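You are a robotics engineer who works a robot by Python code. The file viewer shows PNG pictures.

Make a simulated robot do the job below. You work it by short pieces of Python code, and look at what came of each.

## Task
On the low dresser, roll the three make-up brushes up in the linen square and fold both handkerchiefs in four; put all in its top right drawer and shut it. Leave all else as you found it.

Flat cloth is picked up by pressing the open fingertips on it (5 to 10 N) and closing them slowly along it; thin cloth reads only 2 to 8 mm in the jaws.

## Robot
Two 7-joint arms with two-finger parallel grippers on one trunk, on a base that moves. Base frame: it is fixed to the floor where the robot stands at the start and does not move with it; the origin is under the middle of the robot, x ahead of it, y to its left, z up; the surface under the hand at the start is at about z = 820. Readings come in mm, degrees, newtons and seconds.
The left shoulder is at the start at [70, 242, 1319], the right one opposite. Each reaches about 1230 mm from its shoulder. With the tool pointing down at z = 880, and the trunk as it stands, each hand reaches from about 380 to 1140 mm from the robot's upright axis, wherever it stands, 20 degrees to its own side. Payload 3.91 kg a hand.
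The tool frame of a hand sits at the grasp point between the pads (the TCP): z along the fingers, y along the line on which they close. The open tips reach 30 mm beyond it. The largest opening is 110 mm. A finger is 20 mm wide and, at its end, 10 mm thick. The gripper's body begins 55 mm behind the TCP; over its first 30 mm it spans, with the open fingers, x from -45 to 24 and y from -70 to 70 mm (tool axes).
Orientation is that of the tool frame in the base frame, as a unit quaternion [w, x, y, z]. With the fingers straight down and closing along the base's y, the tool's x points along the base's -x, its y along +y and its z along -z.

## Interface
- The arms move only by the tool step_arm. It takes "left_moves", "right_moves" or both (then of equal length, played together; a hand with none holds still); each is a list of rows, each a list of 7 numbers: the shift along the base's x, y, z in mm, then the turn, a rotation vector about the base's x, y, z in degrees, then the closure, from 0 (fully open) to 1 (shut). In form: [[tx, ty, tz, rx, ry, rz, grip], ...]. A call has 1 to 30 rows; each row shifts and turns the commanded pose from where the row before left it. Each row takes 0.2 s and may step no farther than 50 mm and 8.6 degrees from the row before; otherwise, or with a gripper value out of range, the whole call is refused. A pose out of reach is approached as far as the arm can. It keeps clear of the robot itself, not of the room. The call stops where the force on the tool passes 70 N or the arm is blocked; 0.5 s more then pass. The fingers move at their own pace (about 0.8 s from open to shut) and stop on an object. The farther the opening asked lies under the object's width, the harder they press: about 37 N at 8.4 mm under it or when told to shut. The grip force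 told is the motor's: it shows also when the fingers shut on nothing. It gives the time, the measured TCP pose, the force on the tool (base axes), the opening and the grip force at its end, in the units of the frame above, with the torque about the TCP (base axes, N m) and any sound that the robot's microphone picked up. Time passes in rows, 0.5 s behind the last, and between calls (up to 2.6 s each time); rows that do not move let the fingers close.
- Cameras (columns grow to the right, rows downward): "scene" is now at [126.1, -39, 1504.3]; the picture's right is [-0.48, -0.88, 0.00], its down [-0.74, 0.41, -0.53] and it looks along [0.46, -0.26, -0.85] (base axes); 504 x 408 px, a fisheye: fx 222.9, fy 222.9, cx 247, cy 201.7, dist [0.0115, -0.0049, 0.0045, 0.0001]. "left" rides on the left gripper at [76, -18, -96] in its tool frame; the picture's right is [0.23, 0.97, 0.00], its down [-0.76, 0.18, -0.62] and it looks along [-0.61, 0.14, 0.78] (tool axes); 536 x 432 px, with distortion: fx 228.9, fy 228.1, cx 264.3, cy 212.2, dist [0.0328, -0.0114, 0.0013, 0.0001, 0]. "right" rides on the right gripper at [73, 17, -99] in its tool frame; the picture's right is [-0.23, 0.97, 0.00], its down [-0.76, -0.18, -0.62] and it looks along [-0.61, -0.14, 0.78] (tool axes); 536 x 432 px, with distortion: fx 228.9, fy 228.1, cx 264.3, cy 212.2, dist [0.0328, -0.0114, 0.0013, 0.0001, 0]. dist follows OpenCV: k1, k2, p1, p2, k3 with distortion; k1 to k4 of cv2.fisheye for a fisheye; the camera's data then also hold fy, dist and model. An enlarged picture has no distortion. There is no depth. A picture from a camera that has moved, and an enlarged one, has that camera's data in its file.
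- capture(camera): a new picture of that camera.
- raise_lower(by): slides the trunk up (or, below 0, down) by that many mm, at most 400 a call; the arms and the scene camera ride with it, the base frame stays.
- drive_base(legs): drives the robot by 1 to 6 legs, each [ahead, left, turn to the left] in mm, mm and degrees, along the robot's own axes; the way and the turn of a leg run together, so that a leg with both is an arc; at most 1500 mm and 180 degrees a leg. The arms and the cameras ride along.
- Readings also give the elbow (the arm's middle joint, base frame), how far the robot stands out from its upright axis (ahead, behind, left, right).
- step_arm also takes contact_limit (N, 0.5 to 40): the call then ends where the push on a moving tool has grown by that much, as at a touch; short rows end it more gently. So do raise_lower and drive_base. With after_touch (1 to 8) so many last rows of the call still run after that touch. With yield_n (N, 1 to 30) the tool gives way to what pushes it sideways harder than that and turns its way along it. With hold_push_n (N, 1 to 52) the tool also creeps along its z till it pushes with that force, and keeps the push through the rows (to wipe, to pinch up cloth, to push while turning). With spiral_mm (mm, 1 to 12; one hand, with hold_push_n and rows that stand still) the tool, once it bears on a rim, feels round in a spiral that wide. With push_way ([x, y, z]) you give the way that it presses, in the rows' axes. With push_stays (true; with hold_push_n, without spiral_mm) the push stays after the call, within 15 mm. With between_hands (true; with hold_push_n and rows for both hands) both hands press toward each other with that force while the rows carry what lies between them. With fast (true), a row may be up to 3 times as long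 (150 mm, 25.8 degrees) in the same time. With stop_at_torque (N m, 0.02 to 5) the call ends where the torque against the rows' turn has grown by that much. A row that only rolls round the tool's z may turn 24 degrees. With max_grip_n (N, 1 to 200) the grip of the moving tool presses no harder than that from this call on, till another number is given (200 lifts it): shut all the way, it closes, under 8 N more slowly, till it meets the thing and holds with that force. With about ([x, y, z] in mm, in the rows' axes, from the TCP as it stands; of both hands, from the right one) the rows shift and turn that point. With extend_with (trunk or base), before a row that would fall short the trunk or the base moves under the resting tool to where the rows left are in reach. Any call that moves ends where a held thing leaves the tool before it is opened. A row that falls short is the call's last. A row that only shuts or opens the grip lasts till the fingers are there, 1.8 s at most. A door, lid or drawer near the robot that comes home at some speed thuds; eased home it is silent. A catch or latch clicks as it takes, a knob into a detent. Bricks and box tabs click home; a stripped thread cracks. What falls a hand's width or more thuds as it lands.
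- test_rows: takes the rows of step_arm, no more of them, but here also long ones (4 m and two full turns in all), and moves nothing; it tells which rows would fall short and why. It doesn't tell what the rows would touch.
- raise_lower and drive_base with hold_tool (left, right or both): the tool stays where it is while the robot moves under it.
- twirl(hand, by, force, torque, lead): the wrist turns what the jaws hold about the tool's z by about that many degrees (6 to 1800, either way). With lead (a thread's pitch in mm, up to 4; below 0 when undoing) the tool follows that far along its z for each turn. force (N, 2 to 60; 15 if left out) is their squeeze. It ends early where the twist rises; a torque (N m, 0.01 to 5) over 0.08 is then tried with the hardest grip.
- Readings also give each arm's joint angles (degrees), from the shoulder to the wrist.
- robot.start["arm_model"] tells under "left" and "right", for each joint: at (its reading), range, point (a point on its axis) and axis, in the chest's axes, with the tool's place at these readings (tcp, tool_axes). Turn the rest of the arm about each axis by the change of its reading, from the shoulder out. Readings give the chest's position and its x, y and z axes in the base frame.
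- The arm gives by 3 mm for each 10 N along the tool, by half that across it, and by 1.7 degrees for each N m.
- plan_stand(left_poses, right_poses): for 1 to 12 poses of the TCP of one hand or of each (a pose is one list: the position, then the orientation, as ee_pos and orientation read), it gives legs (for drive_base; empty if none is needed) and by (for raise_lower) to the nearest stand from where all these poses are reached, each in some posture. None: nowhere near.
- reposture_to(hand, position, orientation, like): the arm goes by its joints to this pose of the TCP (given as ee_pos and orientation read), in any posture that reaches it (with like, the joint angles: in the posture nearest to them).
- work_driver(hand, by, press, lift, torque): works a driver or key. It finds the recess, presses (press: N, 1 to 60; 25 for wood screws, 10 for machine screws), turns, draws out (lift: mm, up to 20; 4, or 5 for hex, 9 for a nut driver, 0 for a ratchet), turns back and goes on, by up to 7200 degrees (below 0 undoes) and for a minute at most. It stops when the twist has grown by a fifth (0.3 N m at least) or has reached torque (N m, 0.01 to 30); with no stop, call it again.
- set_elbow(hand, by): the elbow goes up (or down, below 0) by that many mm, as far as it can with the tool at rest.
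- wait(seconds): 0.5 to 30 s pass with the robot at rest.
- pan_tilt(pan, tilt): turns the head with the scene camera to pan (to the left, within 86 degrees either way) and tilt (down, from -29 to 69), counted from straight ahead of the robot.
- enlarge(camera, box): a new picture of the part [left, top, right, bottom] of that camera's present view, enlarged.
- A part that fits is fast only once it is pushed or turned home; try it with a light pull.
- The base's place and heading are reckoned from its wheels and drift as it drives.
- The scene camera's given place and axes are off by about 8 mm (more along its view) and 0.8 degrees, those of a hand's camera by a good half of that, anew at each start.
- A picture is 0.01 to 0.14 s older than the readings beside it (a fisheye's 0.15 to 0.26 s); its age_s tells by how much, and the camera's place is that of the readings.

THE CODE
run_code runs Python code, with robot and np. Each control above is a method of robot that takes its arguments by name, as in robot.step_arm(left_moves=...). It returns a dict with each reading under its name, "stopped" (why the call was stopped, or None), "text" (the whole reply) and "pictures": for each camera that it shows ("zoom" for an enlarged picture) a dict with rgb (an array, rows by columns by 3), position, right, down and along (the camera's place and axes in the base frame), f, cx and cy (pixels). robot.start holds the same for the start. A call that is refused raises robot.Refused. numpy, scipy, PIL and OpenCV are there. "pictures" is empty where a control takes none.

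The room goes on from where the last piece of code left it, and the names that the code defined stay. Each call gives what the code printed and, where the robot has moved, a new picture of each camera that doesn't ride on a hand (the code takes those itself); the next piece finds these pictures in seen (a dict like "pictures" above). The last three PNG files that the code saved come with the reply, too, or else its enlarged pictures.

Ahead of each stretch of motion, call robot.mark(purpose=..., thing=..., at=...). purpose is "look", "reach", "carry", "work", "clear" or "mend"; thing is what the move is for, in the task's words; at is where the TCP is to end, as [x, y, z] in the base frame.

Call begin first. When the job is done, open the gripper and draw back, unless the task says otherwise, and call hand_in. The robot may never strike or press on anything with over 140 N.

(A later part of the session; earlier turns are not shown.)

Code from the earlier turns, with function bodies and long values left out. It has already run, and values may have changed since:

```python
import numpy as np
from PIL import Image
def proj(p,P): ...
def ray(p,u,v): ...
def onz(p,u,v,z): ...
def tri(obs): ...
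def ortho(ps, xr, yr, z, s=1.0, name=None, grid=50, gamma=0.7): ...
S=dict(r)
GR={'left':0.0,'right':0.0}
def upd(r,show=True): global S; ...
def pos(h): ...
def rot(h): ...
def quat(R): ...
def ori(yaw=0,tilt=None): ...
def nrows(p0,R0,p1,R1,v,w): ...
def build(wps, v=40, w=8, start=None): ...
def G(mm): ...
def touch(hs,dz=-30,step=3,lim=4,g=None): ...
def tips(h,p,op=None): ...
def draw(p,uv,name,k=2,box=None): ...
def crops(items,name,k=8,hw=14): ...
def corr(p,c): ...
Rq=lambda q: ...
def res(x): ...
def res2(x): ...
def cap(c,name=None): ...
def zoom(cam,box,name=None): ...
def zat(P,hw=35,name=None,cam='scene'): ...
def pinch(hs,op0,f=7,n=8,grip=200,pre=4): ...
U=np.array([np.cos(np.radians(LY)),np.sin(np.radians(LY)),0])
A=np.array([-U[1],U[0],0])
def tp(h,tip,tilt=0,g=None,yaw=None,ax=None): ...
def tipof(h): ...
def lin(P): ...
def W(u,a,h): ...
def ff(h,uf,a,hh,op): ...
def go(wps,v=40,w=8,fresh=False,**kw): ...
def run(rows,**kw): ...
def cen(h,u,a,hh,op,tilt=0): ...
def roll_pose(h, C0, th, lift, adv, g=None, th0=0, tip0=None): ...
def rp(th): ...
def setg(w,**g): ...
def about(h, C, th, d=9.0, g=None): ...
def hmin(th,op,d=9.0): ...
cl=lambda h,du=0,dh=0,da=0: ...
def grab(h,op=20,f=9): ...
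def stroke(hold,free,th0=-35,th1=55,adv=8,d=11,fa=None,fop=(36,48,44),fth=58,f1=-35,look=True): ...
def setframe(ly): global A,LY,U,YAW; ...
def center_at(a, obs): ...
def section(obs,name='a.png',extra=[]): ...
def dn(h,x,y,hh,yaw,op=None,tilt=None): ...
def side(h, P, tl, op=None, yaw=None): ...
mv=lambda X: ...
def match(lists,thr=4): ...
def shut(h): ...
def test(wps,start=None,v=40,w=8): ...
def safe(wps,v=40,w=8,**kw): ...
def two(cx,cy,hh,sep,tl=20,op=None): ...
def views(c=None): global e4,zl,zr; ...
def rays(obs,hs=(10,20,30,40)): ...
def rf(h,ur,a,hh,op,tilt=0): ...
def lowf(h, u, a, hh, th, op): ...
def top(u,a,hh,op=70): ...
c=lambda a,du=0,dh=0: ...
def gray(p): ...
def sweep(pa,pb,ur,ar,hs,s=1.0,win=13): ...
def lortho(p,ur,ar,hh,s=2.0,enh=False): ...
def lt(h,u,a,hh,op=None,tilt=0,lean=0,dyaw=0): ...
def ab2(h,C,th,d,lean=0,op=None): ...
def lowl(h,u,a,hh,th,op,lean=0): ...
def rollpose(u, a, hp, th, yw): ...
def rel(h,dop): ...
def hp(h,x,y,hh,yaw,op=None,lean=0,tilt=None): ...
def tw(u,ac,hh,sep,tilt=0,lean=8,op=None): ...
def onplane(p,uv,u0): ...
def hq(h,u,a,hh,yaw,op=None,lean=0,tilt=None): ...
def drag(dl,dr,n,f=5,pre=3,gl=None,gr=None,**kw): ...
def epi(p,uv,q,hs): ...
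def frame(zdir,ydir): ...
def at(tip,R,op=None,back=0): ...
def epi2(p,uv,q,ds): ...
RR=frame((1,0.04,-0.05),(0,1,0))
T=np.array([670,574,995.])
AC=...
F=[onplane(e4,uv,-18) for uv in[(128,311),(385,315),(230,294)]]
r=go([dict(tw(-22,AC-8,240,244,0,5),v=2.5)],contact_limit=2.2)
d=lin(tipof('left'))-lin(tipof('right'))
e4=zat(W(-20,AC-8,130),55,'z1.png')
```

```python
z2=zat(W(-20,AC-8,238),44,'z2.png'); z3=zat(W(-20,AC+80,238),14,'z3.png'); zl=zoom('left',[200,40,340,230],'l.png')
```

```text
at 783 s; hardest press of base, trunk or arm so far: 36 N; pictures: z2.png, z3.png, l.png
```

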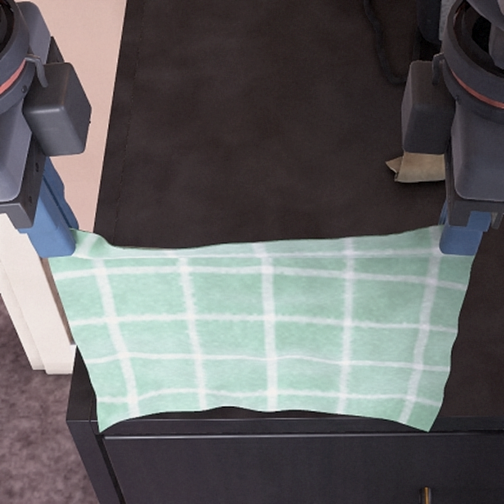

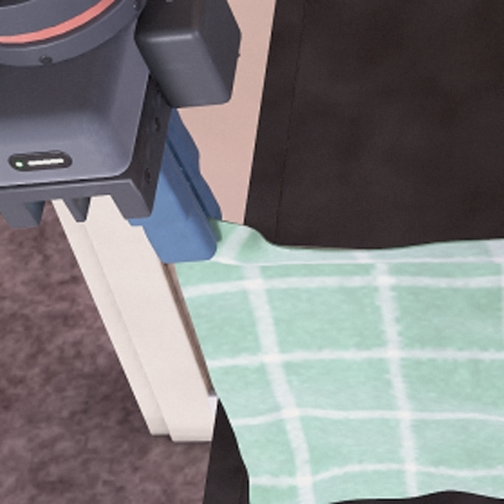

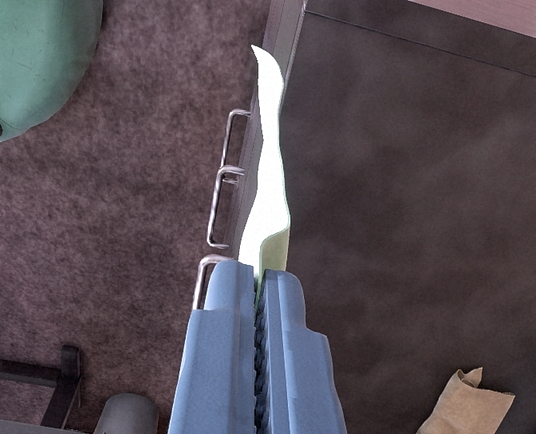

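```python
SEP=221.5; AC=318
w=[dict(tw(-30,AC,120,SEP,-4,5),v=28),dict(tw(8,AC,76,SEP,0,5),v=22),dict(tw(90,AC,50,SEP,2,5),v=22),dict(tw(206,AC,58,SEP,0,5),v=22)]
r=safe(w,fresh=True); e4=zat(W(90,AC,0),38,'z1.png')
im=lortho(e4,(-20,200),(180,480),1.5,2.4); Image.fromarray(im).save('a.png')
```

```text
t 787.8 stopped: None
  left [766.8, 714.7, 908.2] [0.03, 0.734, 0.678, -0.031] F [0.0, -0.7, 0.0] open 1.6 gf 36.6
  right [748.1, 488.0, 907.9] [0.031, -0.679, 0.733, 0.026] F [0.1, -0.4, 0.6] open 2.0 gf 26.9
   ["left joints allow a turn about the tool's z of: [140.0, -260.0]", "right joints allow a turn about the tool's z of: [250.0, -140.0]", 'hardest press of base, trunk or arm so far: 36 N', 'stops so far: 6']
at 788 s; hardest press of base, trunk or arm so far: 36 N; pictures: scene, z1.png, a.png
```

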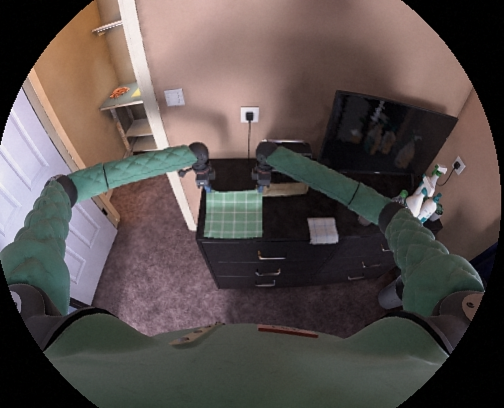

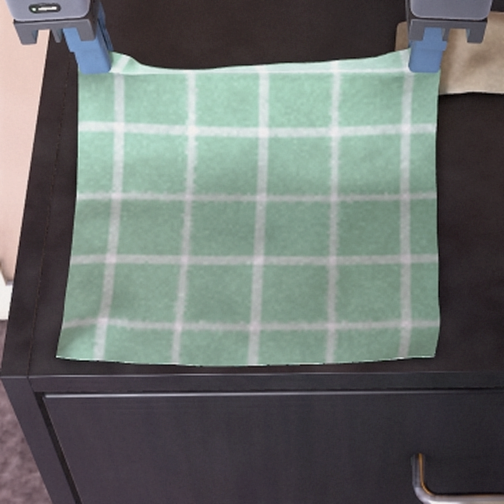

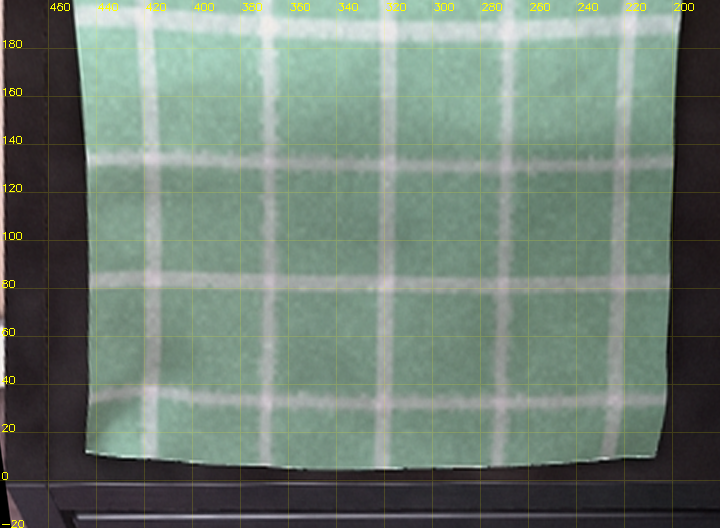

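```python
w=[dict(tw(172,319,78,SEP,-12,4),v=16),dict(tw(126,320,80,SEP,-28,3),v=16),dict(tw(82,321,62,SEP,-45,2),v=16),dict(tw(52,322,38,SEP,-58,1),v=14),dict(tw(34,322,20,SEP,-67,0),v=10)]
r=safe(w,w=6); print(r['left_joint angles'],r['right_joint angles']); e4=zat(W(70,322,0),36,'z1.png'); pr=cap('right','r.png'); pl=cap('left','l.png')
```

```text
t 792.0 stopped: None
  left [568.7, 732.0, 851.5] [0.404, 0.613, 0.566, 0.376] F [-0.5, -1.0, -0.4] open 1.6 gf 37.2
  right [550.2, 509.9, 851.8] [0.375, -0.566, 0.611, -0.408] F [-0.8, 1.3, -1.0] open 2.0 gf 26.6
   ["left joints allow a turn about the tool's z of: [220.0, -250.0]", "right joints allow a turn about the tool's z of: [220.0, -220.0]", 'hardest press of base, trunk or arm so far: 36 N', 'stops so far: 6']
[38.7, 48.4, -97.8, 118.4, -35.1, -77.5, 16.0] [28.5, 36.4, -85.3, 114.8, -37.2, -77.4, 3.4]
at 792 s; hardest press of base, trunk or arm so far: 36 N; pictures: scene, z1.png, r.png, l.png
```

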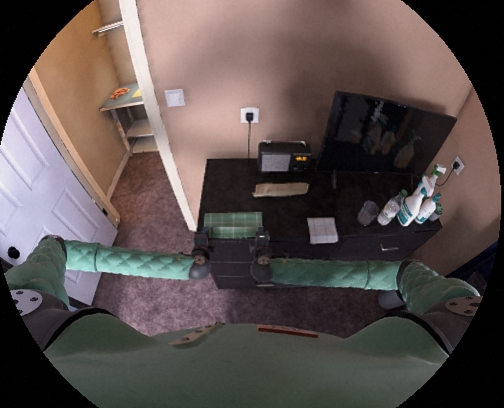

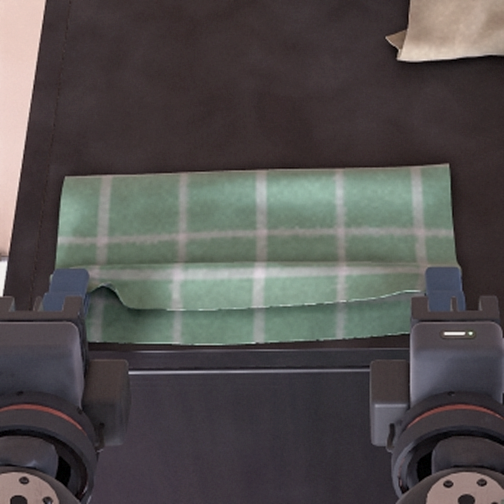

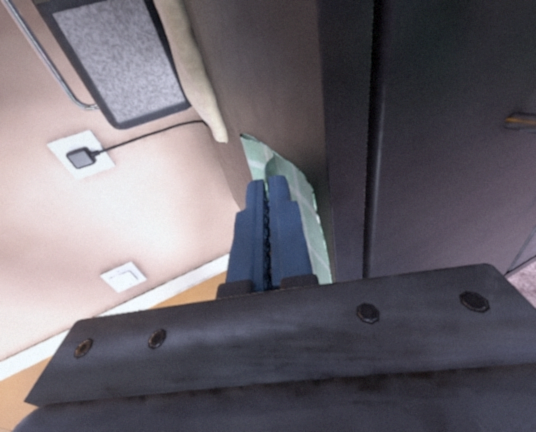

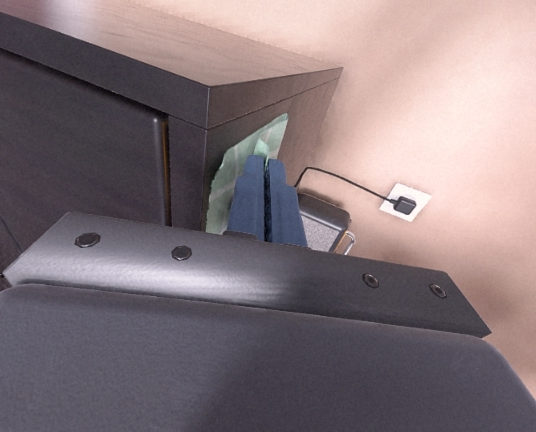

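```python
print('foot',[lin(onz(e4,*uv,821.5)).round() for uv in[(110,342),(250,344),(400,335)]],'top',[lin(onz(e4,230,310,820+h)).round() for h in(5,12,20)],'line',[lin(onz(e4,*uv,840)).round() for uv in[(130,272),(260,272),(400,270)]])
SEP=219
w=[dict(tw(25,322,13,SEP,-70,0),v=5)]
t=np.radians(70); op=16
w.append(dict(tw(25+op/2*np.cos(t),322,13+op/2*np.sin(t),SEP,-70,0,op),n=3))
w.append(dict(tw(-10,322,21,SEP,-70,0,20),v=12))
w.append({'left':lt('left',-45,440,50,30,-62,6),'right':lt('right',-22,215,62,40,-52,0),'v':20})
r=safe(w); e4=zat(W(70,322,0),36,'z1.png')
im=lortho(e4,(-20,160),(180,480),3,2.4); Image.fromarray(im).save('a.png'); pl=cap('left','l.png')
```

```text
foot [array([  5., 410.,   1.]), array([  3., 327.,   2.]), array([  8., 237.,   2.])] top [array([ 24., 339.,   5.]), array([ 20., 339.,  12.]), array([ 16., 338.,  20.])] line [array([ 42., 399.,  20.]), array([ 41., 321.,  20.]), array([ 42., 237.,  20.])]
t 796.1 stopped: None
  left [491.8, 749.1, 884.3] [0.407, 0.646, 0.563, 0.317] F [-0.4, 0.1, -0.3] open 30.4 gf 0.1
  right [499.3, 517.9, 901.2] [0.297, -0.609, 0.659, -0.326] F [-0.6, -0.6, -0.9] open 40.6 gf 0.1
   ["left joints allow a turn about the tool's z of: [210.0, -260.0]", "right joints allow a turn about the tool's z of: [210.0, -220.0]", 'hardest press of base, trunk or arm so far: 36 N', 'stops so far: 6']
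at 796 s; hardest press of base, trunk or arm so far: 36 N; pictures: scene, z1.png, a.png, l.png
```

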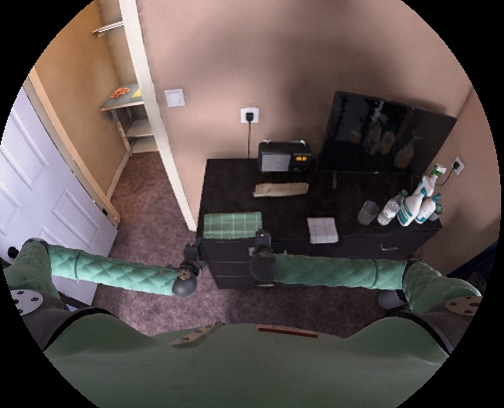

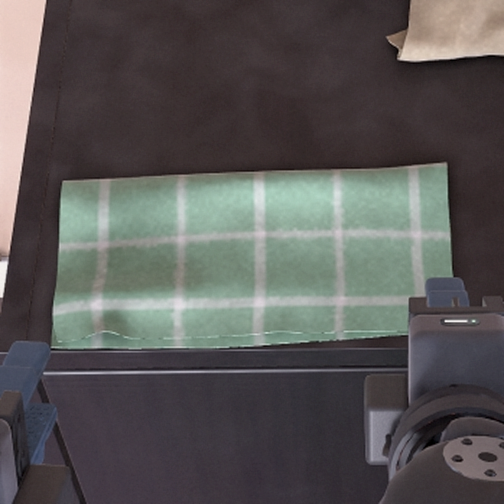

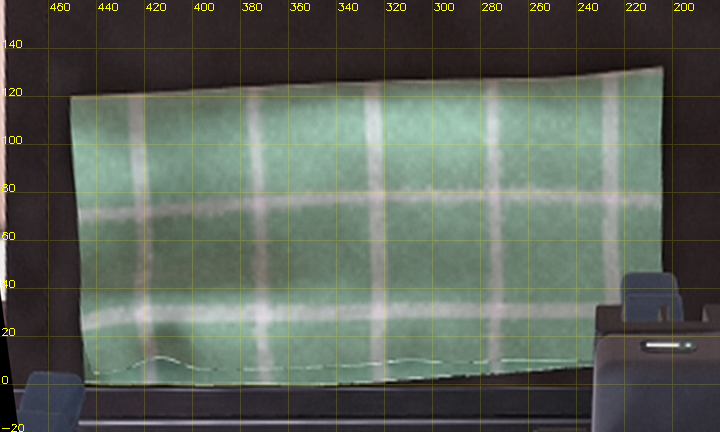

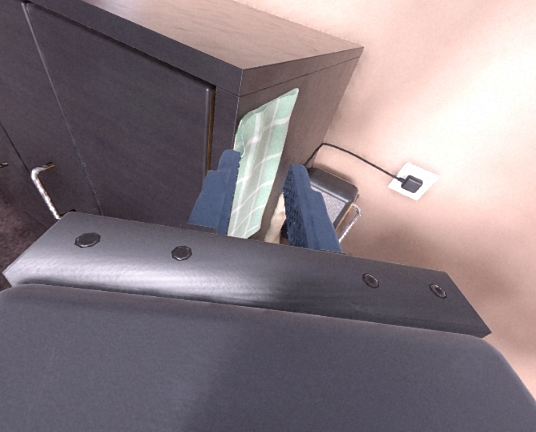

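```python
robot.mark(purpose='work',thing='green handkerchief',at=list(W(98,330,31)))
w=[{'right':hq('right',25,262,62,132,66,0,A*-20),'left':lt('left',-58,445,44,40,-66,8),'v':25},{'right':hq('right',65,326,26,182.3,104),'left':lt('left',-66,440,34,44,-70,8),'v':25},{'right':hq('right',65,326,4.5,182.3,104),'v':10}]
r=safe(w,show=False)
n=14; s=np.linspace(0,1,n+1); uu=33*np.minimum(1,s*2.2); aa=4*s; th=-92.3*s**1.25
rows=[[0,0,0,0,0,0,GR['right']]]*3+[[*(U*(uu[i+1]-uu[i])+A*(aa[i+1]-aa[i]))[:2].astype(float),0,0,0,float(th[i+1]-th[i]),GR['right']] for i in range(n)]
r=run({'right':rows},hold_push_n=7); print(lin(tipof('right')))
e4=zat(W(90,330,0),38,'z1.png'); pr=cap('right','r.png')
```

```text
t 803.8 stopped: None
  left [469.7, 751.8, 864.5] [0.457, 0.626, 0.528, 0.347] F [-0.3, 0.3, -0.7] open 44.5 gf 0.1
  right [651.0, 621.5, 851.6] [-0.001, -0.681, 0.732, -0.002] F [-1.1, -1.9, 6.7] open 103.4 gf 0.0
   ["right joints allow a turn about the tool's z of: [210.0, -160.0]", 'hardest press of base, trunk or arm so far: 36 N', 'stops so far: 6']
[ 97.4 330.    1.6]
at 804 s; hardest press of base, trunk or arm so far: 36 N; pictures: scene, z1.png, r.png
```

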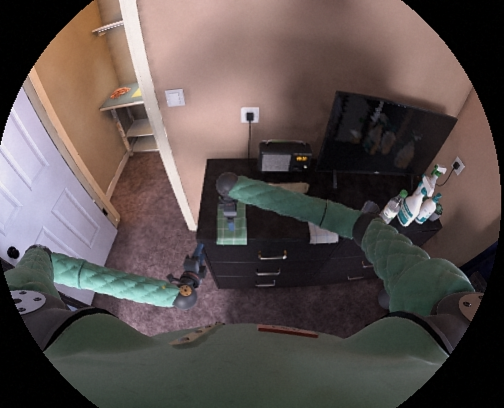

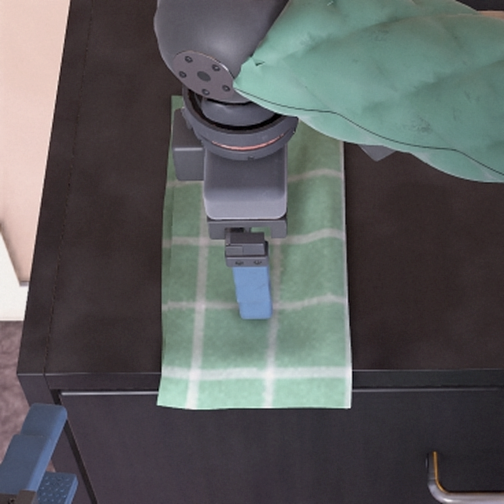

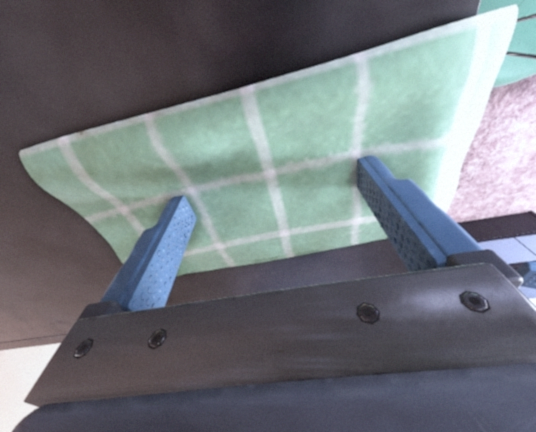

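```python
q=[lin(onz(e4,*uv,820.5)) for uv in[(161,371),(351,369),(20,371),(480,369)]]; print(np.round(q))
aL,aR=q[0][1],q[1][1]; AC=(aL+aR)/2; print(AC)
robot.mark(purpose='reach',thing='green handkerchief',at=list(W(-36,AC-50,3)))
w=[{'right':lt('right',97,328,26,100,0,0),'left':lt('left',-62,432,26,44,-73,8),'v':14},
   {'right':lt('right',25,295,52,60,-38,5),'left':lt('left',-54,410,10,44,-78,8),'v':26},
   {'right':lt('right',-44,AC-52,30,46,-68,8),'left':lt('left',-46,392,0,44,-80,8),'v':24},
   {'right':lt('right',-44,AC-50,-2,44,-80,8),'left':lt('left',-44,AC+50,-2,44,-80,8),'v':14}]
r=safe(w,fresh=True); print(r['left_joint angles'],r['right_joint angles'])
e4=zat(W(70,AC,0),36,'z1.png'); zr=zoom('right',[200,90,360,250],'r.png'); zl=zoom('left',[180,90,340,250],'l.png')
```

```text
[[  0. 388.   0.]
 [  0. 269.   0.]
 [  1. 476.   0.]
 [ -0. 188.   0.]]
328.30347384823676
t 807.2 stopped: None
  left [484.7, 687.3, 823.0] [0.508, 0.591, 0.484, 0.398] F [-0.6, 0.7, -0.8] open 44.5 gf 0.1
  right [476.0, 578.8, 820.7] [-0.476, 0.551, -0.53, 0.435] F [-0.6, 0.0, -1.4] open 43.3 gf 0.0
   ["left joints allow a turn about the tool's z of: [210.0, -160.0]", "right joints allow a turn about the tool's z of: [170.0, -220.0]", 'hardest press of base, trunk or arm so far: 36 N', 'stops so far: 6']
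[32.1, 44.1, -102.8, 114.8, -59.2, -80.4, 22.1] [28.9, 31.8, -98.4, 110.0, -57.7, -80.2, 14.1]
at 807 s; hardest press of base, trunk or arm so far: 36 N; pictures: scene, z1.png, r.png, l.png
```

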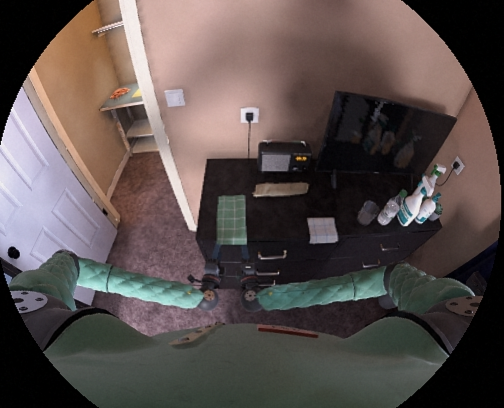

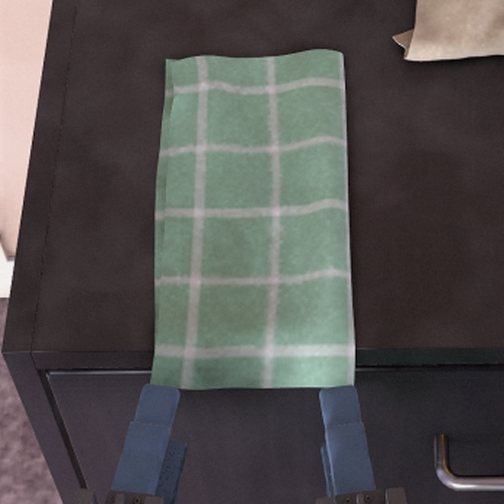

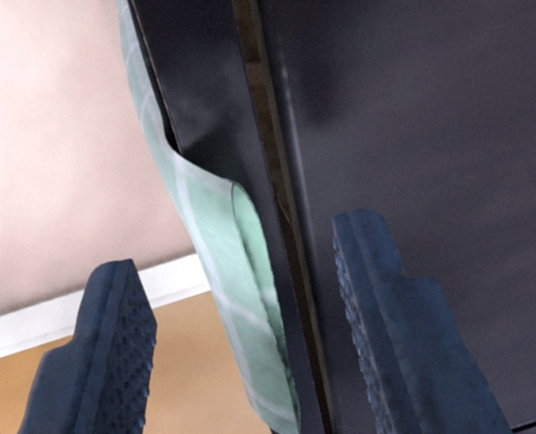

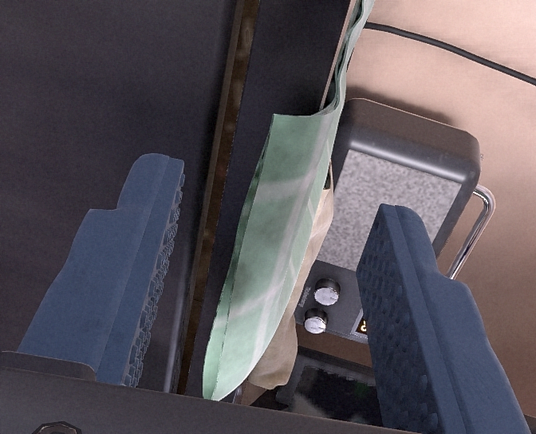

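```python
for n,ob in dict(L=[(e4,151,385),(zl,274,114)],R=[(e4,355,386),(zr,237,182)]).items():
    X,e=tri(ob); print(n,lin(X).round(1),np.round(e,1))
AC=329; SEP=100
r=safe([dict(tw(-23,AC,-2,SEP,-81,8,44),v=12)],show=False)
r=go([dict(tw(-6.5,AC,-2,SEP,-81,8,42),v=5)],contact_limit=3,show=False); print(r['stopped'],lin(tipof('left')),lin(tipof('right')))
r=go([dict(tw(-7,AC,1,SEP,-81,8,0),n=5),{'left':(None,None,None),'right':(None,None,None),'n':2}],max_grip_n=200)
e4=zat(W(60,AC,0),32,'z1.png'); zr=zoom('right',[200,110,340,250],'r.png'); zl=zoom('left',[190,100,330,240],'l.png')
```

```text
L [-18.2 389.2  -9.9] [0.1 0.1]
R [-19.7 269.8 -12.3] [1.6 1.6]
None [ -6.4 378.8  -2.4] [ -6.7 279.   -5.3]
t 817.1 stopped: None
  left [521.9, 684.6, 826.2] [0.513, 0.586, 0.48, 0.403] F [-1.0, 0.1, 3.8] open 2.3 gf 36.6
  right [512.5, 577.6, 824.4] [-0.483, 0.545, -0.524, 0.441] F [-2.7, 0.3, 6.5] open 2.3 gf 32.8
   ["left joints allow a turn about the tool's z of: [220.0, -160.0]", "right joints allow a turn about the tool's z of: [170.0, -220.0]", 'hardest press of base, trunk or arm so far: 36 N', 'stops so far: 6']
at 817 s; hardest press of base, trunk or arm so far: 36 N; pictures: scene, z1.png, r.png, l.png
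```

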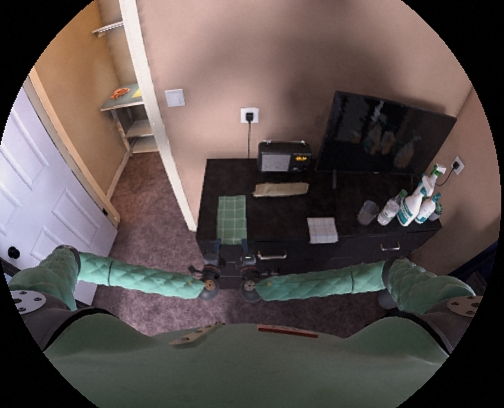

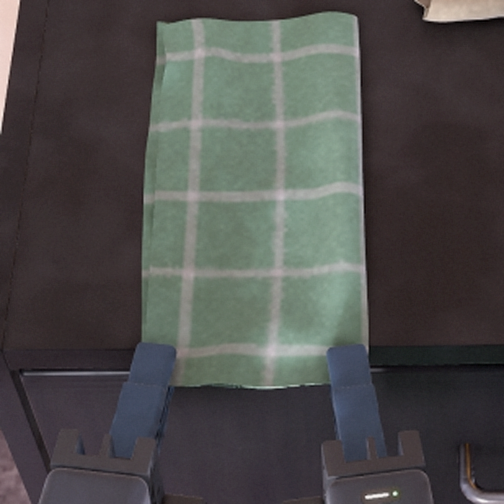

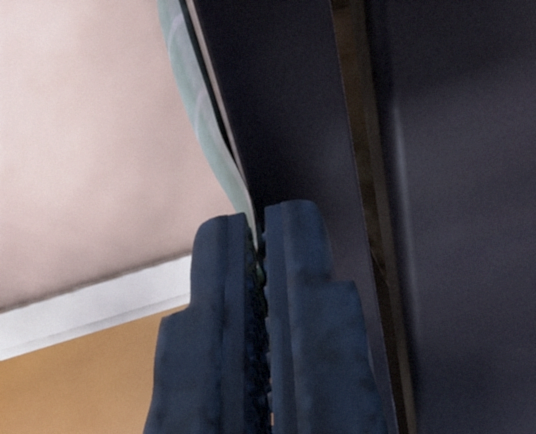

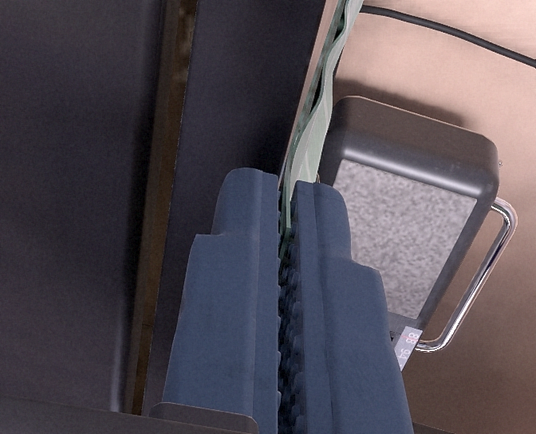

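```python
robot.mark(purpose='work',thing='green handkerchief',at=list(W(180,200,88)))
w=[dict(tw(-10,AC,20,SEP,-76,8),v=12),dict(tw(-16,AC-5,110,SEP,-48,8),v=30),dict(tw(-22,AC-40,244,SEP,-12,8),v=32),dict(tw(-28,175,238,SEP,-10,8),v=28),dict(tw(-28,150,215,SEP,-8,8),v=14)]
r=safe(w,fresh=True,show=False); print(r['stopped']); AC=150
w=[dict(tw(-24,AC,150,SEP,-5,8),v=22),dict(tw(12,AC,92,SEP,0,8),v=22),dict(tw(90,AC,55,SEP,2,8),v=22),dict(tw(182,AC,58,SEP,0,8),v=22)]
r=safe(w); e4=zat(W(70,AC,0),32,'z1.png'); pl=cap('left','l.png')
im=lortho(e4,(-40,160),(50,250),2,2.4); Image.fromarray(im).save('a.png')
```

```text
None
t 825.8 stopped: None
  left [725.4, 489.4, 906.2] [0.046, 0.734, 0.676, -0.051] F [-0.6, -1.9, -0.3] open 2.3 gf 36.9
  right [718.2, 379.8, 904.9] [0.046, -0.678, 0.732, 0.05] F [-0.2, 1.0, 0.6] open 2.3 gf 32.2
   ["left joints allow a turn about the tool's z of: [150.0, -230.0]", "right joints allow a turn about the tool's z of: [260.0, -130.0]", 'hardest press of base, trunk or arm so far: 36 N', 'stops so far: 6']
at 826 s; hardest press of base, trunk or arm so far: 36 N; pictures: scene, z1.png, l.png, a.png
```

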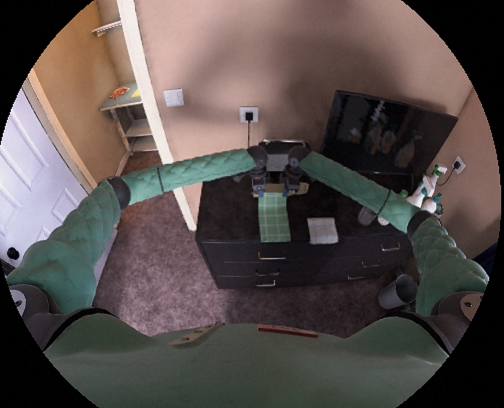

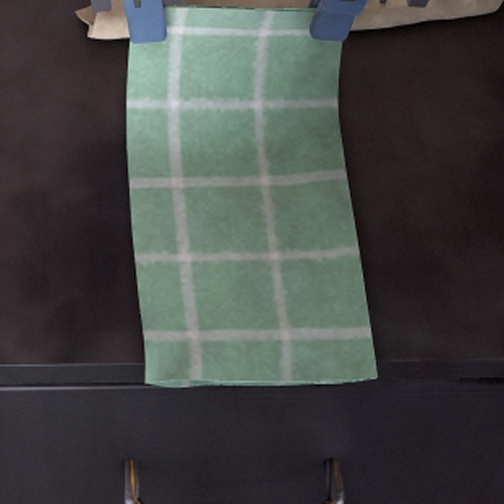

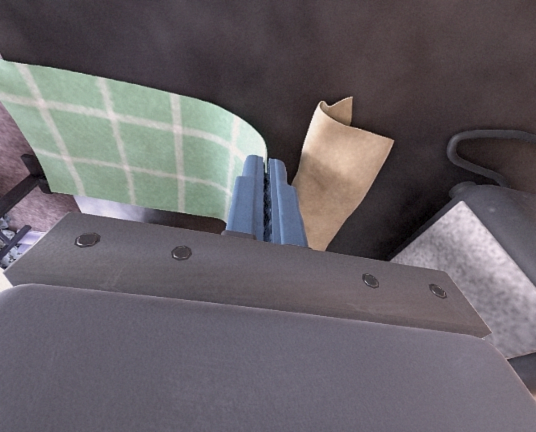

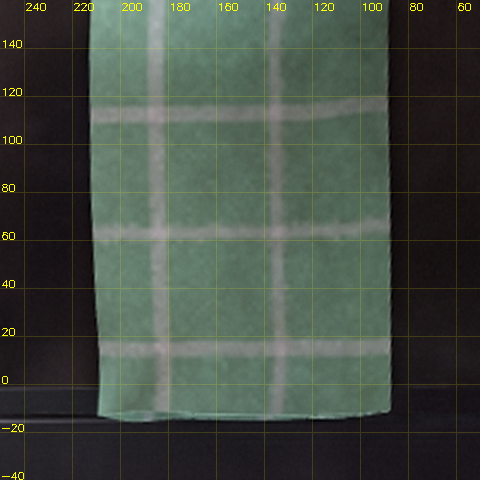

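```python
SEP=99
w=[dict(tw(152,150,80,SEP,-12,8),v=16),dict(tw(108,149,82,SEP,-28,8),v=16),dict(tw(60,149,62,SEP,-45,8),v=16),dict(tw(25,148.5,37,SEP,-60,8),v=14),dict(tw(-1,148.5,14,SEP,-72,8),v=8)]
t=np.radians(72); op=16
w.append(dict(tw(-1+op/2*np.cos(t),148.5,14+op/2*np.sin(t),SEP,-72,8,op),n=3))
r=safe(w,w=6,show=False); print(r['stopped'],r['left_force'],r['right_force'])
robot.mark(purpose='clear',thing='green handkerchief',at=list(W(-70,90,30)))
r=safe([dict(tw(-34,148.5,21,SEP,-72,8,20),v=12),{'left':lt('left',-60,235,25,40,-74,4),'right':lt('right',-62,50,25,40,-74,4),'v':22}])
e4=zat(W(50,150,0),22,'z1.png'); ed=zat([470,-200,720],50,'z2.png')
```

```text
None [-0.6, 0.3, -0.6] [-0.3, 0.2, -1.2]
t 833.7 stopped: None
  left [458.1, 543.8, 852.2] [0.458, 0.603, 0.526, 0.388] F [-0.8, 0.2, -0.4] open 39.8 gf 0.0
  right [441.7, 355.1, 850.9] [0.426, -0.559, 0.573, -0.421] F [-0.5, -0.2, -1.2] open 40.2 gf 0.0
   ["left joints allow a turn about the tool's z of: [220.0, -200.0]", "right joints allow a turn about the tool's z of: [290.0, -200.0]", 'hardest press of base, trunk or arm so far: 36 N', 'stops so far: 6']
at 834 s; hardest press of base, trunk or arm so far: 36 N; pictures: scene, z1.png, z2.png
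```

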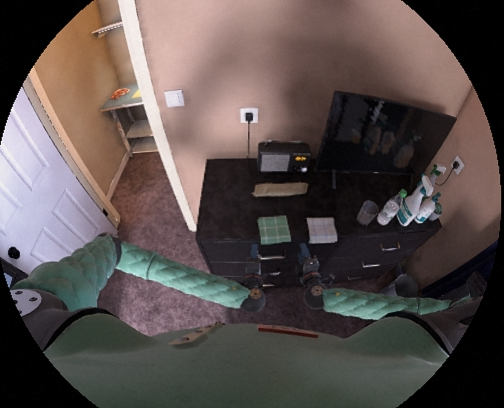

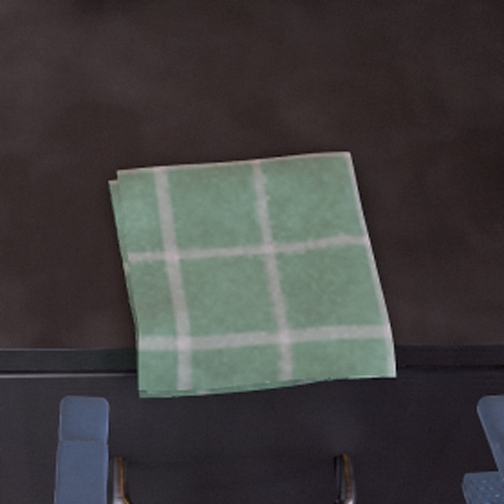

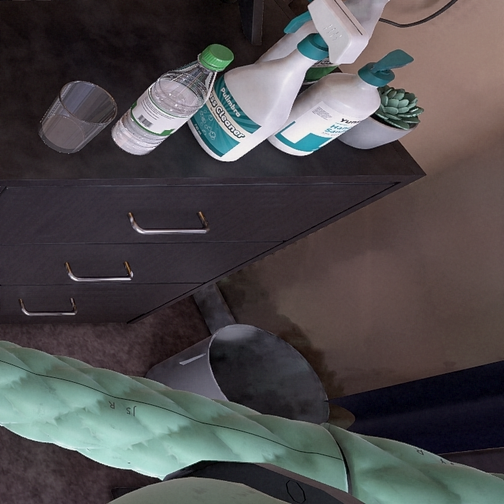

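```python
eh=zat([462,-194,700],12,'z2.png')
print('stands out',S['stands out'],S['trunk travel left (down, up)'],S['robot x, y, heading'])
print('front top edge',[lin(onz(ed,*uv,820)).round() for uv in[(20,178),(200,176),(425,175)]])
print('posts on face',[onplane(ed,uv,0).round() for uv in[(131,214),(202,212)]],'bar',[onplane(ed,uv,-32).round() for uv in[(138,232),(170,232),(205,231)]])
print('drawer front',[onplane(ed,uv,0).round() for uv in[(20,188),(395,183),(280,243),(20,245)]])
```

```text
stands out [520.0, 270.0, 540.0, 750.0] [-875.0, 65.0] [-12.3, 613.7, -5.4]
front top edge [array([   4., -189.,    0.]), array([   5., -465.,    0.]), array([   3., -809.,    0.])]
posts on face [array([   0., -425., -123.]), array([  -0., -542., -118.])] bar [array([ -32., -423., -123.]), array([ -32., -477., -125.]), array([ -32., -533., -122.])]
drawer front [array([   0., -198.,  -25.]), array([   0., -779.,  -20.]), array([   0., -777., -256.]), array([   0., -289., -254.])]
at 834 s; hardest press of base, trunk or arm so far: 36 N; pictures: z2.png
```

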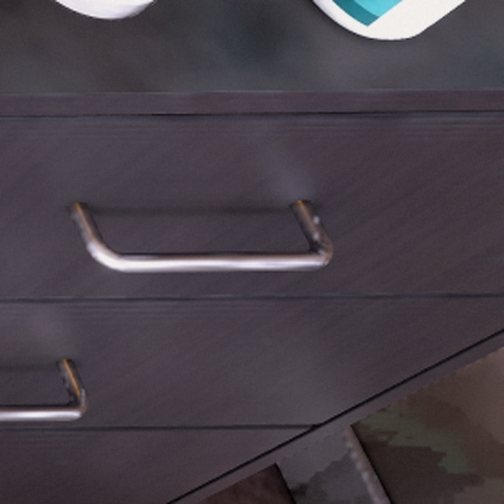

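```python
HA=-480
print(test([{'right':lt('right',-20,HA,-124,36,-72,-20)},{'right':lt('right',-330,HA,-124,36,-72,-20)}],v=1e4,w=90))
robot.mark(purpose='reach',thing='top right drawer',at=list(lt('right',-18,HA,-127,36,-72,-20)[0]))
w=[{'right':lt('right',-95,-200,-30,38,-73,-8),'left':lt('left',-70,340,90,40,-55,4),'v':42},{'right':lt('right',-80,HA+25,-105,38,-72,-20),'left':lt('left',-60,400,130,40,-40,4),'v':38}]
r=safe(w); print(r['right_elbow'],r['right_joint angles'])
pr=cap('right','r.png'); eh=zat([462,-194,700],14,'z2.png')
```

```text
True
t 836.9 stopped: None
  left [480.2, 707.6, 971.4] [0.271, 0.699, 0.629, 0.208] F [-0.5, 0.1, -0.5] open 39.8 gf 0.0
  right [387.1, -135.2, 720.9] [0.288, -0.467, 0.656, -0.519] F [-1.1, -0.4, -1.0] open 37.4 gf 0.2
   ["left joints allow a turn about the tool's z of: [210.0, -250.0]", "right joints allow a turn about the tool's z of: [120.0, -230.0]", 'hardest press of base, trunk or arm so far: 36 N', 'stops so far: 6']
[-10.0, -130.0, 1219.0] [-3.4, 70.6, -60.3, 88.7, -63.3, -55.7, 54.5]
at 837 s; hardest press of base, trunk or arm so far: 36 N; pictures: scene, r.png, z2.png
```

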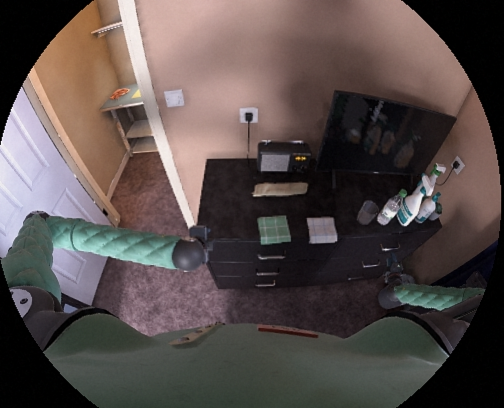

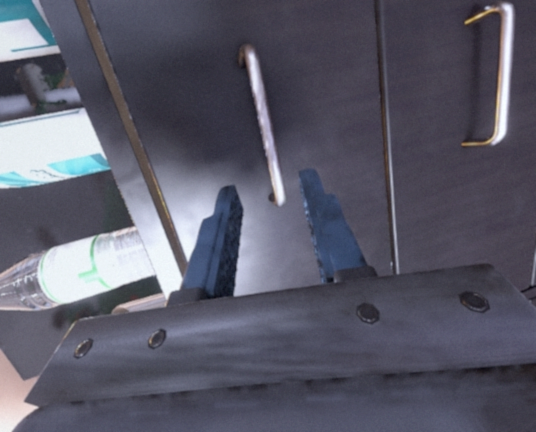

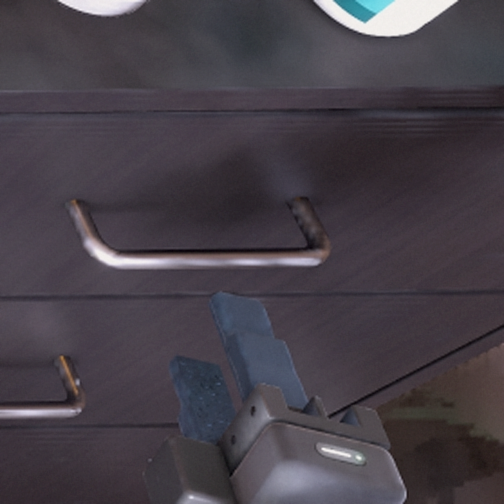

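```python
zr=zoom('right',[180,30,360,220],'r.png')
for n,ob in dict(postR=[(eh,298,203),(pr,243,56)],postL=[(eh,73,205),(pr,272,197)],barR=[(eh,318,255),(pr,250,53)],barL=[(eh,108,258),(pr,279,195)]).items():
    X,e=tri(ob); print(n,lin(X).round(1),np.round(e,1))
# the bar's line: where the two planes of sight meet
def plane(p,a,b): n=np.cross(ray(p,*a),ray(p,*b)); n/=np.linalg.norm(n); return n,n@np.array(p['position'])
n1,d1=plane(eh,(130,259),(300,256)); n2,d2=plane(pr,(254,75),(276,180))
for a in(-440,-480,-520): print(lin(np.linalg.solve(np.array([n1,n2,A]),[d1,d2,A@W(0,a,0)])).round(1))
```

```text
postR [   4.1 -551.  -132.1] [1.8 1.8]
postL [   3.4 -427.6 -129.8] [1.1 1.1]
barR [ -26.5 -543.5 -129.9] [0.8 0.8]
barL [ -25.8 -434.6 -130.3] [2. 2.]
[ -28.5 -440.  -128.3]
[ -28.1 -480.  -128.5]
[ -27.7 -520.  -128.6]
at 837 s; hardest press of base, trunk or arm so far: 36 N; pictures: r.png
```

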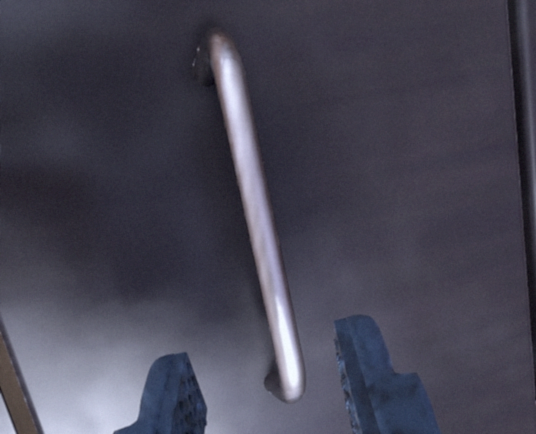

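```python
RH=lt('right',0,0,0,None,-72,-20)[1]; BAR=W(-28,-489,-128.5); T=BAR+RH.apply([0,0,15])
r=safe([{'right':at(T,RH,34,34),'v':20},{'right':at(T,RH,32,8),'v':12}],show=False)
r=go([{'right':at(T,RH,30),'v':4}],contact_limit=5,show=False); print(r['stopped'])
r=go([{'right':(None,None,1.0),'n':3},{'right':(None,None,None),'n':2}],max_grip_n=200)
robot.mark(purpose='work',thing='top right drawer',at=list(pos('right')-U*230))
st=[4,8,14]+[20]*9+[14,10]
r=run({'right':[[*(-U*s)[:2].astype(float),0,0,0,0,1.0] for s in st]},yield_n=8); print(lin(tipof('right')),r['right_elbow'])
ed=zat([380,-200,700],60,'z2.png')
```

```text
None
t 840.9 stopped: None
  left [480.4, 707.8, 971.1] [0.271, 0.699, 0.628, 0.209] F [-0.4, 0.1, -0.4] open 39.8 gf 0.0
  right [450.4, -179.4, 695.1] [0.289, -0.467, 0.655, -0.519] F [-0.5, 0.4, 6.6] open 9.8 gf 37.4
   ["right joints allow a turn about the tool's z of: [120.0, -230.0]", 'hardest press of base, trunk or arm so far: 36 N', 'stops so far: 6']
t 844.1 stopped: None
  left [480.5, 707.9, 971.3] [0.271, 0.699, 0.628, 0.209] F [-0.4, 0.3, -0.5] open 39.8 gf 0.1
  right [227.6, -162.5, 695.1] [0.29, -0.466, 0.653, -0.521] F [15.1, -0.4, 0.7] open 9.8 gf 37.2
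   ["right joints allow a turn about the tool's z of: [100.0, -240.0]", 'hardest press of base, trunk or arm so far: 36 N', 'stops so far: 6']
[-236.3 -494.9 -133.5] [-50.0, -133.0, 1239.0]
at 844 s; hardest press of base, trunk or arm so far: 36 N; pictures: scene, z2.png
```

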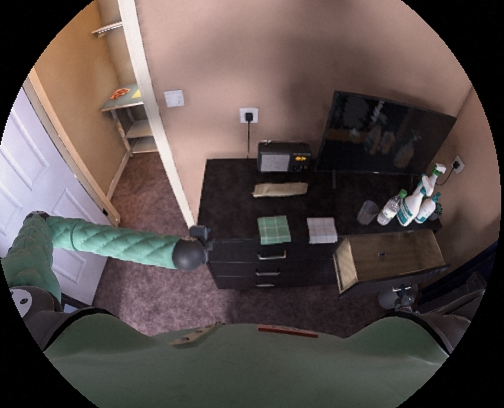

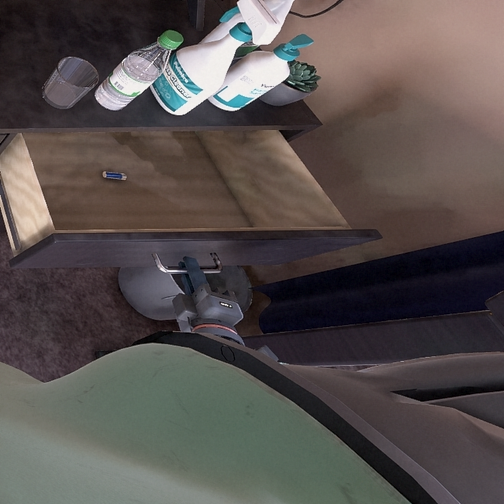

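```python
r=run({'right':[[*(-U*s)[:2].astype(float),0,0,0,0,1.0] for s in [5]*13]},contact_limit=20); print(lin(tipof('right')))
DR=lin(tipof('right'))[0]-lin(T)[0]; print('drawer out by',DR)
robot.mark(purpose='clear',thing='top right drawer',at=list(W(-230,-330,130)))
t0=tipof('right')+U*3
w=[{'right':at(t0,RH,30),'n':3},{'right':at(t0,RH,30,42),'v':20},{'right':lt('right',DR-62,-450,-40,30,-55,-14),'v':32},{'right':lt('right',DR-30,-400,60,30,-32,-8),'v':36},{'right':lt('right',-150,-330,110,30,-10,0),'v':38}]
r=safe(w,fresh=True); pr=cap('right','r.png'); ed=zat([340,-170,680],56,'z2.png')
```

```text
t 847.6 stopped: None
  left [480.5, 707.8, 971.2] [0.271, 0.699, 0.628, 0.209] F [-0.4, 0.1, -0.5] open 39.8 gf 0.0
  right [163.4, -157.6, 695.1] [0.29, -0.467, 0.654, -0.52] F [16.2, -2.2, -0.9] open 9.8 gf 37.1
   ["right joints allow a turn about the tool's z of: [100.0, -240.0]", 'hardest press of base, trunk or arm so far: 36 N', 'stops so far: 6']
[-300.7 -495.  -133.6]
drawer out by -286.15346717473125
t 852.0 stopped: None
  left [479.4, 707.5, 972.0] [0.271, 0.699, 0.628, 0.209] F [-0.4, 0.4, -0.3] open 39.8 gf 0.0
  right [339.0, -15.0, 959.0] [0.056, -0.677, 0.732, -0.059] F [-0.2, -1.1, 0.4] open 30.0 gf 0.1
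   ["right joints allow a turn about the tool's z of: [220.0, -260.0]", 'hardest press of base, trunk or arm so far: 36 N', 'stops so far: 6']
at 852 s; hardest press of base, trunk or arm so far: 36 N; pictures: scene, r.png, z2.png
```

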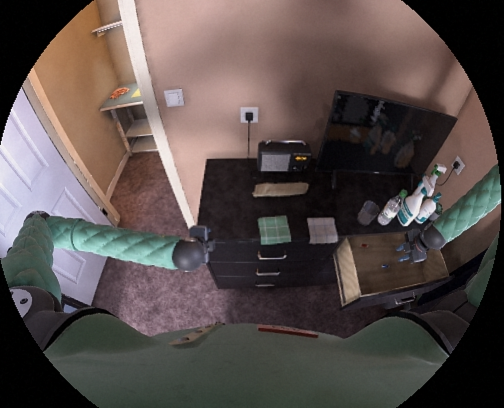

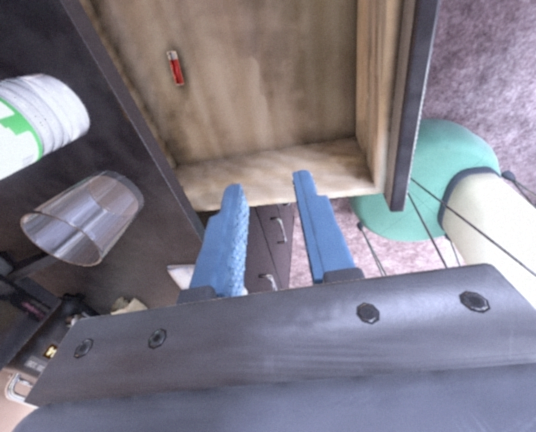

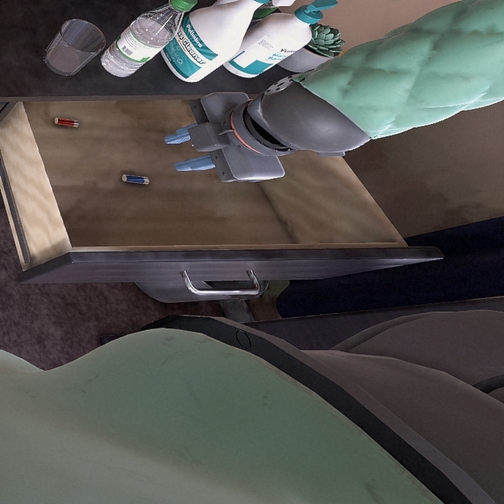

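```python
for n,ob in dict(red=[(ed,66,122),(pr,176,68)],topFL=[(ed,22,272),(pr,380,190)]).items():
    X,e=tri(ob); print(n,lin(X).round(1),np.round(e,1))
ZF=tri([(ed,66,122),(pr,176,68)])[0][2]-5; print('floor',ZF-820)
print('floor pts',[lin(onz(pr,*uv,ZF)).round() for uv in[(357,138),(357,5),(180,165)]],'scene',[lin(onz(ed,*uv,ZF)).round() for uv in[(24,103),(70,248),(135,180),(122,178),(149,181),(298,225),(200,100)]])
print('wall top',[lin(onz(pr,*uv,820+h)).round() for h in(-50,-70) for uv in[(380,190),(200,208)]],[lin(onz(ed,*uv,820-60)).round() for uv in[(405,243),(345,160)]])
zr=zoom('right',[130,0,440,250],'r.png')
```

```text
red [  51.8 -387.6 -232.6] [1.6 1.6]
topFL [-282.1 -141.5 -135.6] [1.1 1.1]
floor -237.60730296657016
floor pts [array([-259., -199., -238.]), array([-256., -398., -238.]), array([ 143., -202., -238.])] scene [array([ 108., -305., -238.]), array([-223., -298., -238.]), array([ -85., -495., -238.]), array([ -81., -468., -238.]), array([ -88., -525., -238.]), array([-183., -797., -238.]), array([ 112., -748., -238.])]
wall top [array([-262., -204.,  -50.]), array([  11., -204.,  -50.]), array([-267., -190.,  -70.]), array([  26., -189.,  -70.])] [array([-254., -779.,  -60.]), array([-109., -782.,  -60.])]
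at 852 s; hardest press of base, trunk or arm so far: 36 N; pictures: r.png
```

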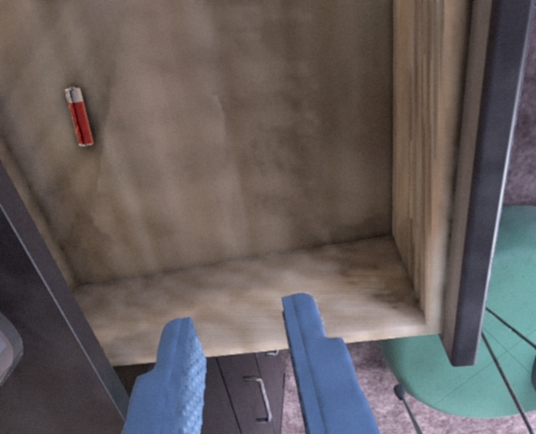

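```python
e4=zat(W(50,-60,0),22,'z1.png'); q=[lin(onz(e4,*uv,822)).round() for uv in[(140,350),(392,345)]]; print(q)
robot.mark(purpose='reach',thing='white handkerchief',at=list(W(-36,-56,5)))
w=[{'right':lt('right',-95,-190,85,36,-42,0),'v':40},{'right':lt('right',-55,-75,30,44,-70,0),'v':34},{'right':lt('right',-42,-56,-2,46,-80,0),'v':16}]
r=safe(w); e4=zat(W(50,-60,0),22,'z1.png'); zr=zoom('right',[190,60,370,260],'r.png')
```

```text
[array([-4.,  5.,  2.]), array([  -3., -115.,    2.])]
TEST: right hand would fall short: row 6, 7, 8, 9, 10, 11, 12, 13 (row 6: joint 1 at its end (1 is at the shoulder); short by 29.0 mm and 5.0 degrees; another posture of the arm reaches the last pose; with extend_with the robot looks for a place from which the rows are in reach)
Traceback (most recent call last):
  File "code225", line 4, in <module>
    r=safe(w); e4=zat(W(50,-60,0),22,'z1.png'); zr=zoom('right',[190,60,370,260],'r.png')
  File "code91", line 9, in safe
    if not test(wps,None,v,w): raise RuntimeError('not in reach')
                               ^^^^^^^^^^^^^^^^^^^^^^^^^^^^^^^^^^
RuntimeError: not in reach
at 852 s; hardest press of base, trunk or arm so far: 36 N; pictures: scene, z1.png
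```

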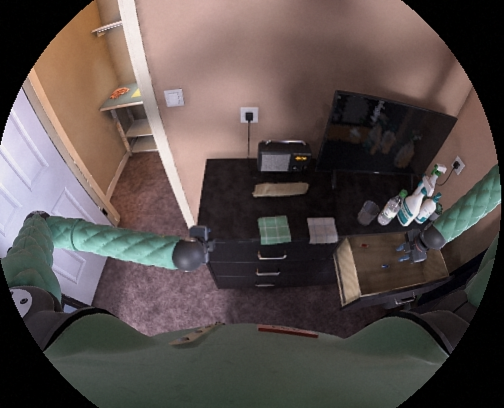

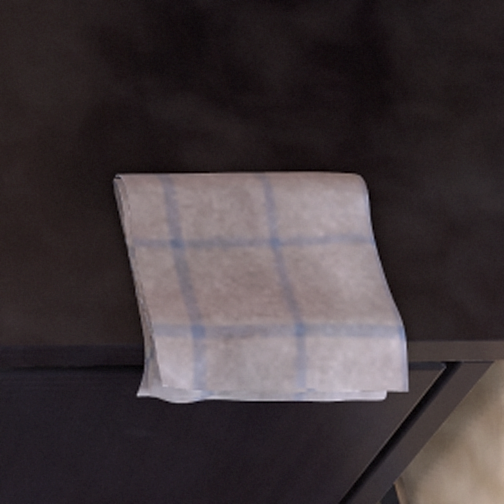

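```python
print(S['right_joint angles'],S['right_elbow'],S['chest position'])
def short(w,**k):
    rows=build(w,k.get('v',40),8); t=robot.test_rows(**{h+'_moves':rows[h] for h in rows})['text']; return t[:330]
print(short([{'right':lt('right',-55,-75,60,44,-15,0)},{'right':lt('right',-42,-56,-2,46,-80,0)}]))
print(short([{'right':lt('right',-20,-150,110,44,-10,0)},{'right':lt('right',-42,-56,30,46,-45,0)},{'right':lt('right',-42,-56,-2,46,-80,0)}]))
print(short([{'right':lt('right',-100,-250,85,44,-70,0)},{'right':lt('right',-42,-56,-2,46,-80,0)}]))
```

```text
[-45.8, 131.1, -27.3, 125.9, 0.1, -13.9, 34.5] [260.0, -76.0, 1645.0] [-3.2, 612.2, 1429.3]
right hand would fall short: row 6, 7, 8, 9, 10, 11, 12, 13, 14, 15, 16 (row 6: joint 1, 2 at its end (1 is at the shoulder); short by 8.0 mm and 0.0 degrees; another posture of the arm reaches the last pose; with extend_with the robot looks for a place from which the rows are in reach)
right hand would fall short: row 8, 9, 10, 11, 12, 13, 14, 15, 16 (row 8: joint 1, 2 at its end (1 is at the shoulder); short by 5.0 mm and 1.0 degrees; another posture of the arm reaches the last pose; with extend_with the robot looks for a place from which the rows are in reach)
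every row is in reach
at 852 s; hardest press of base, trunk or arm so far: 36 N; pictures: scene
```

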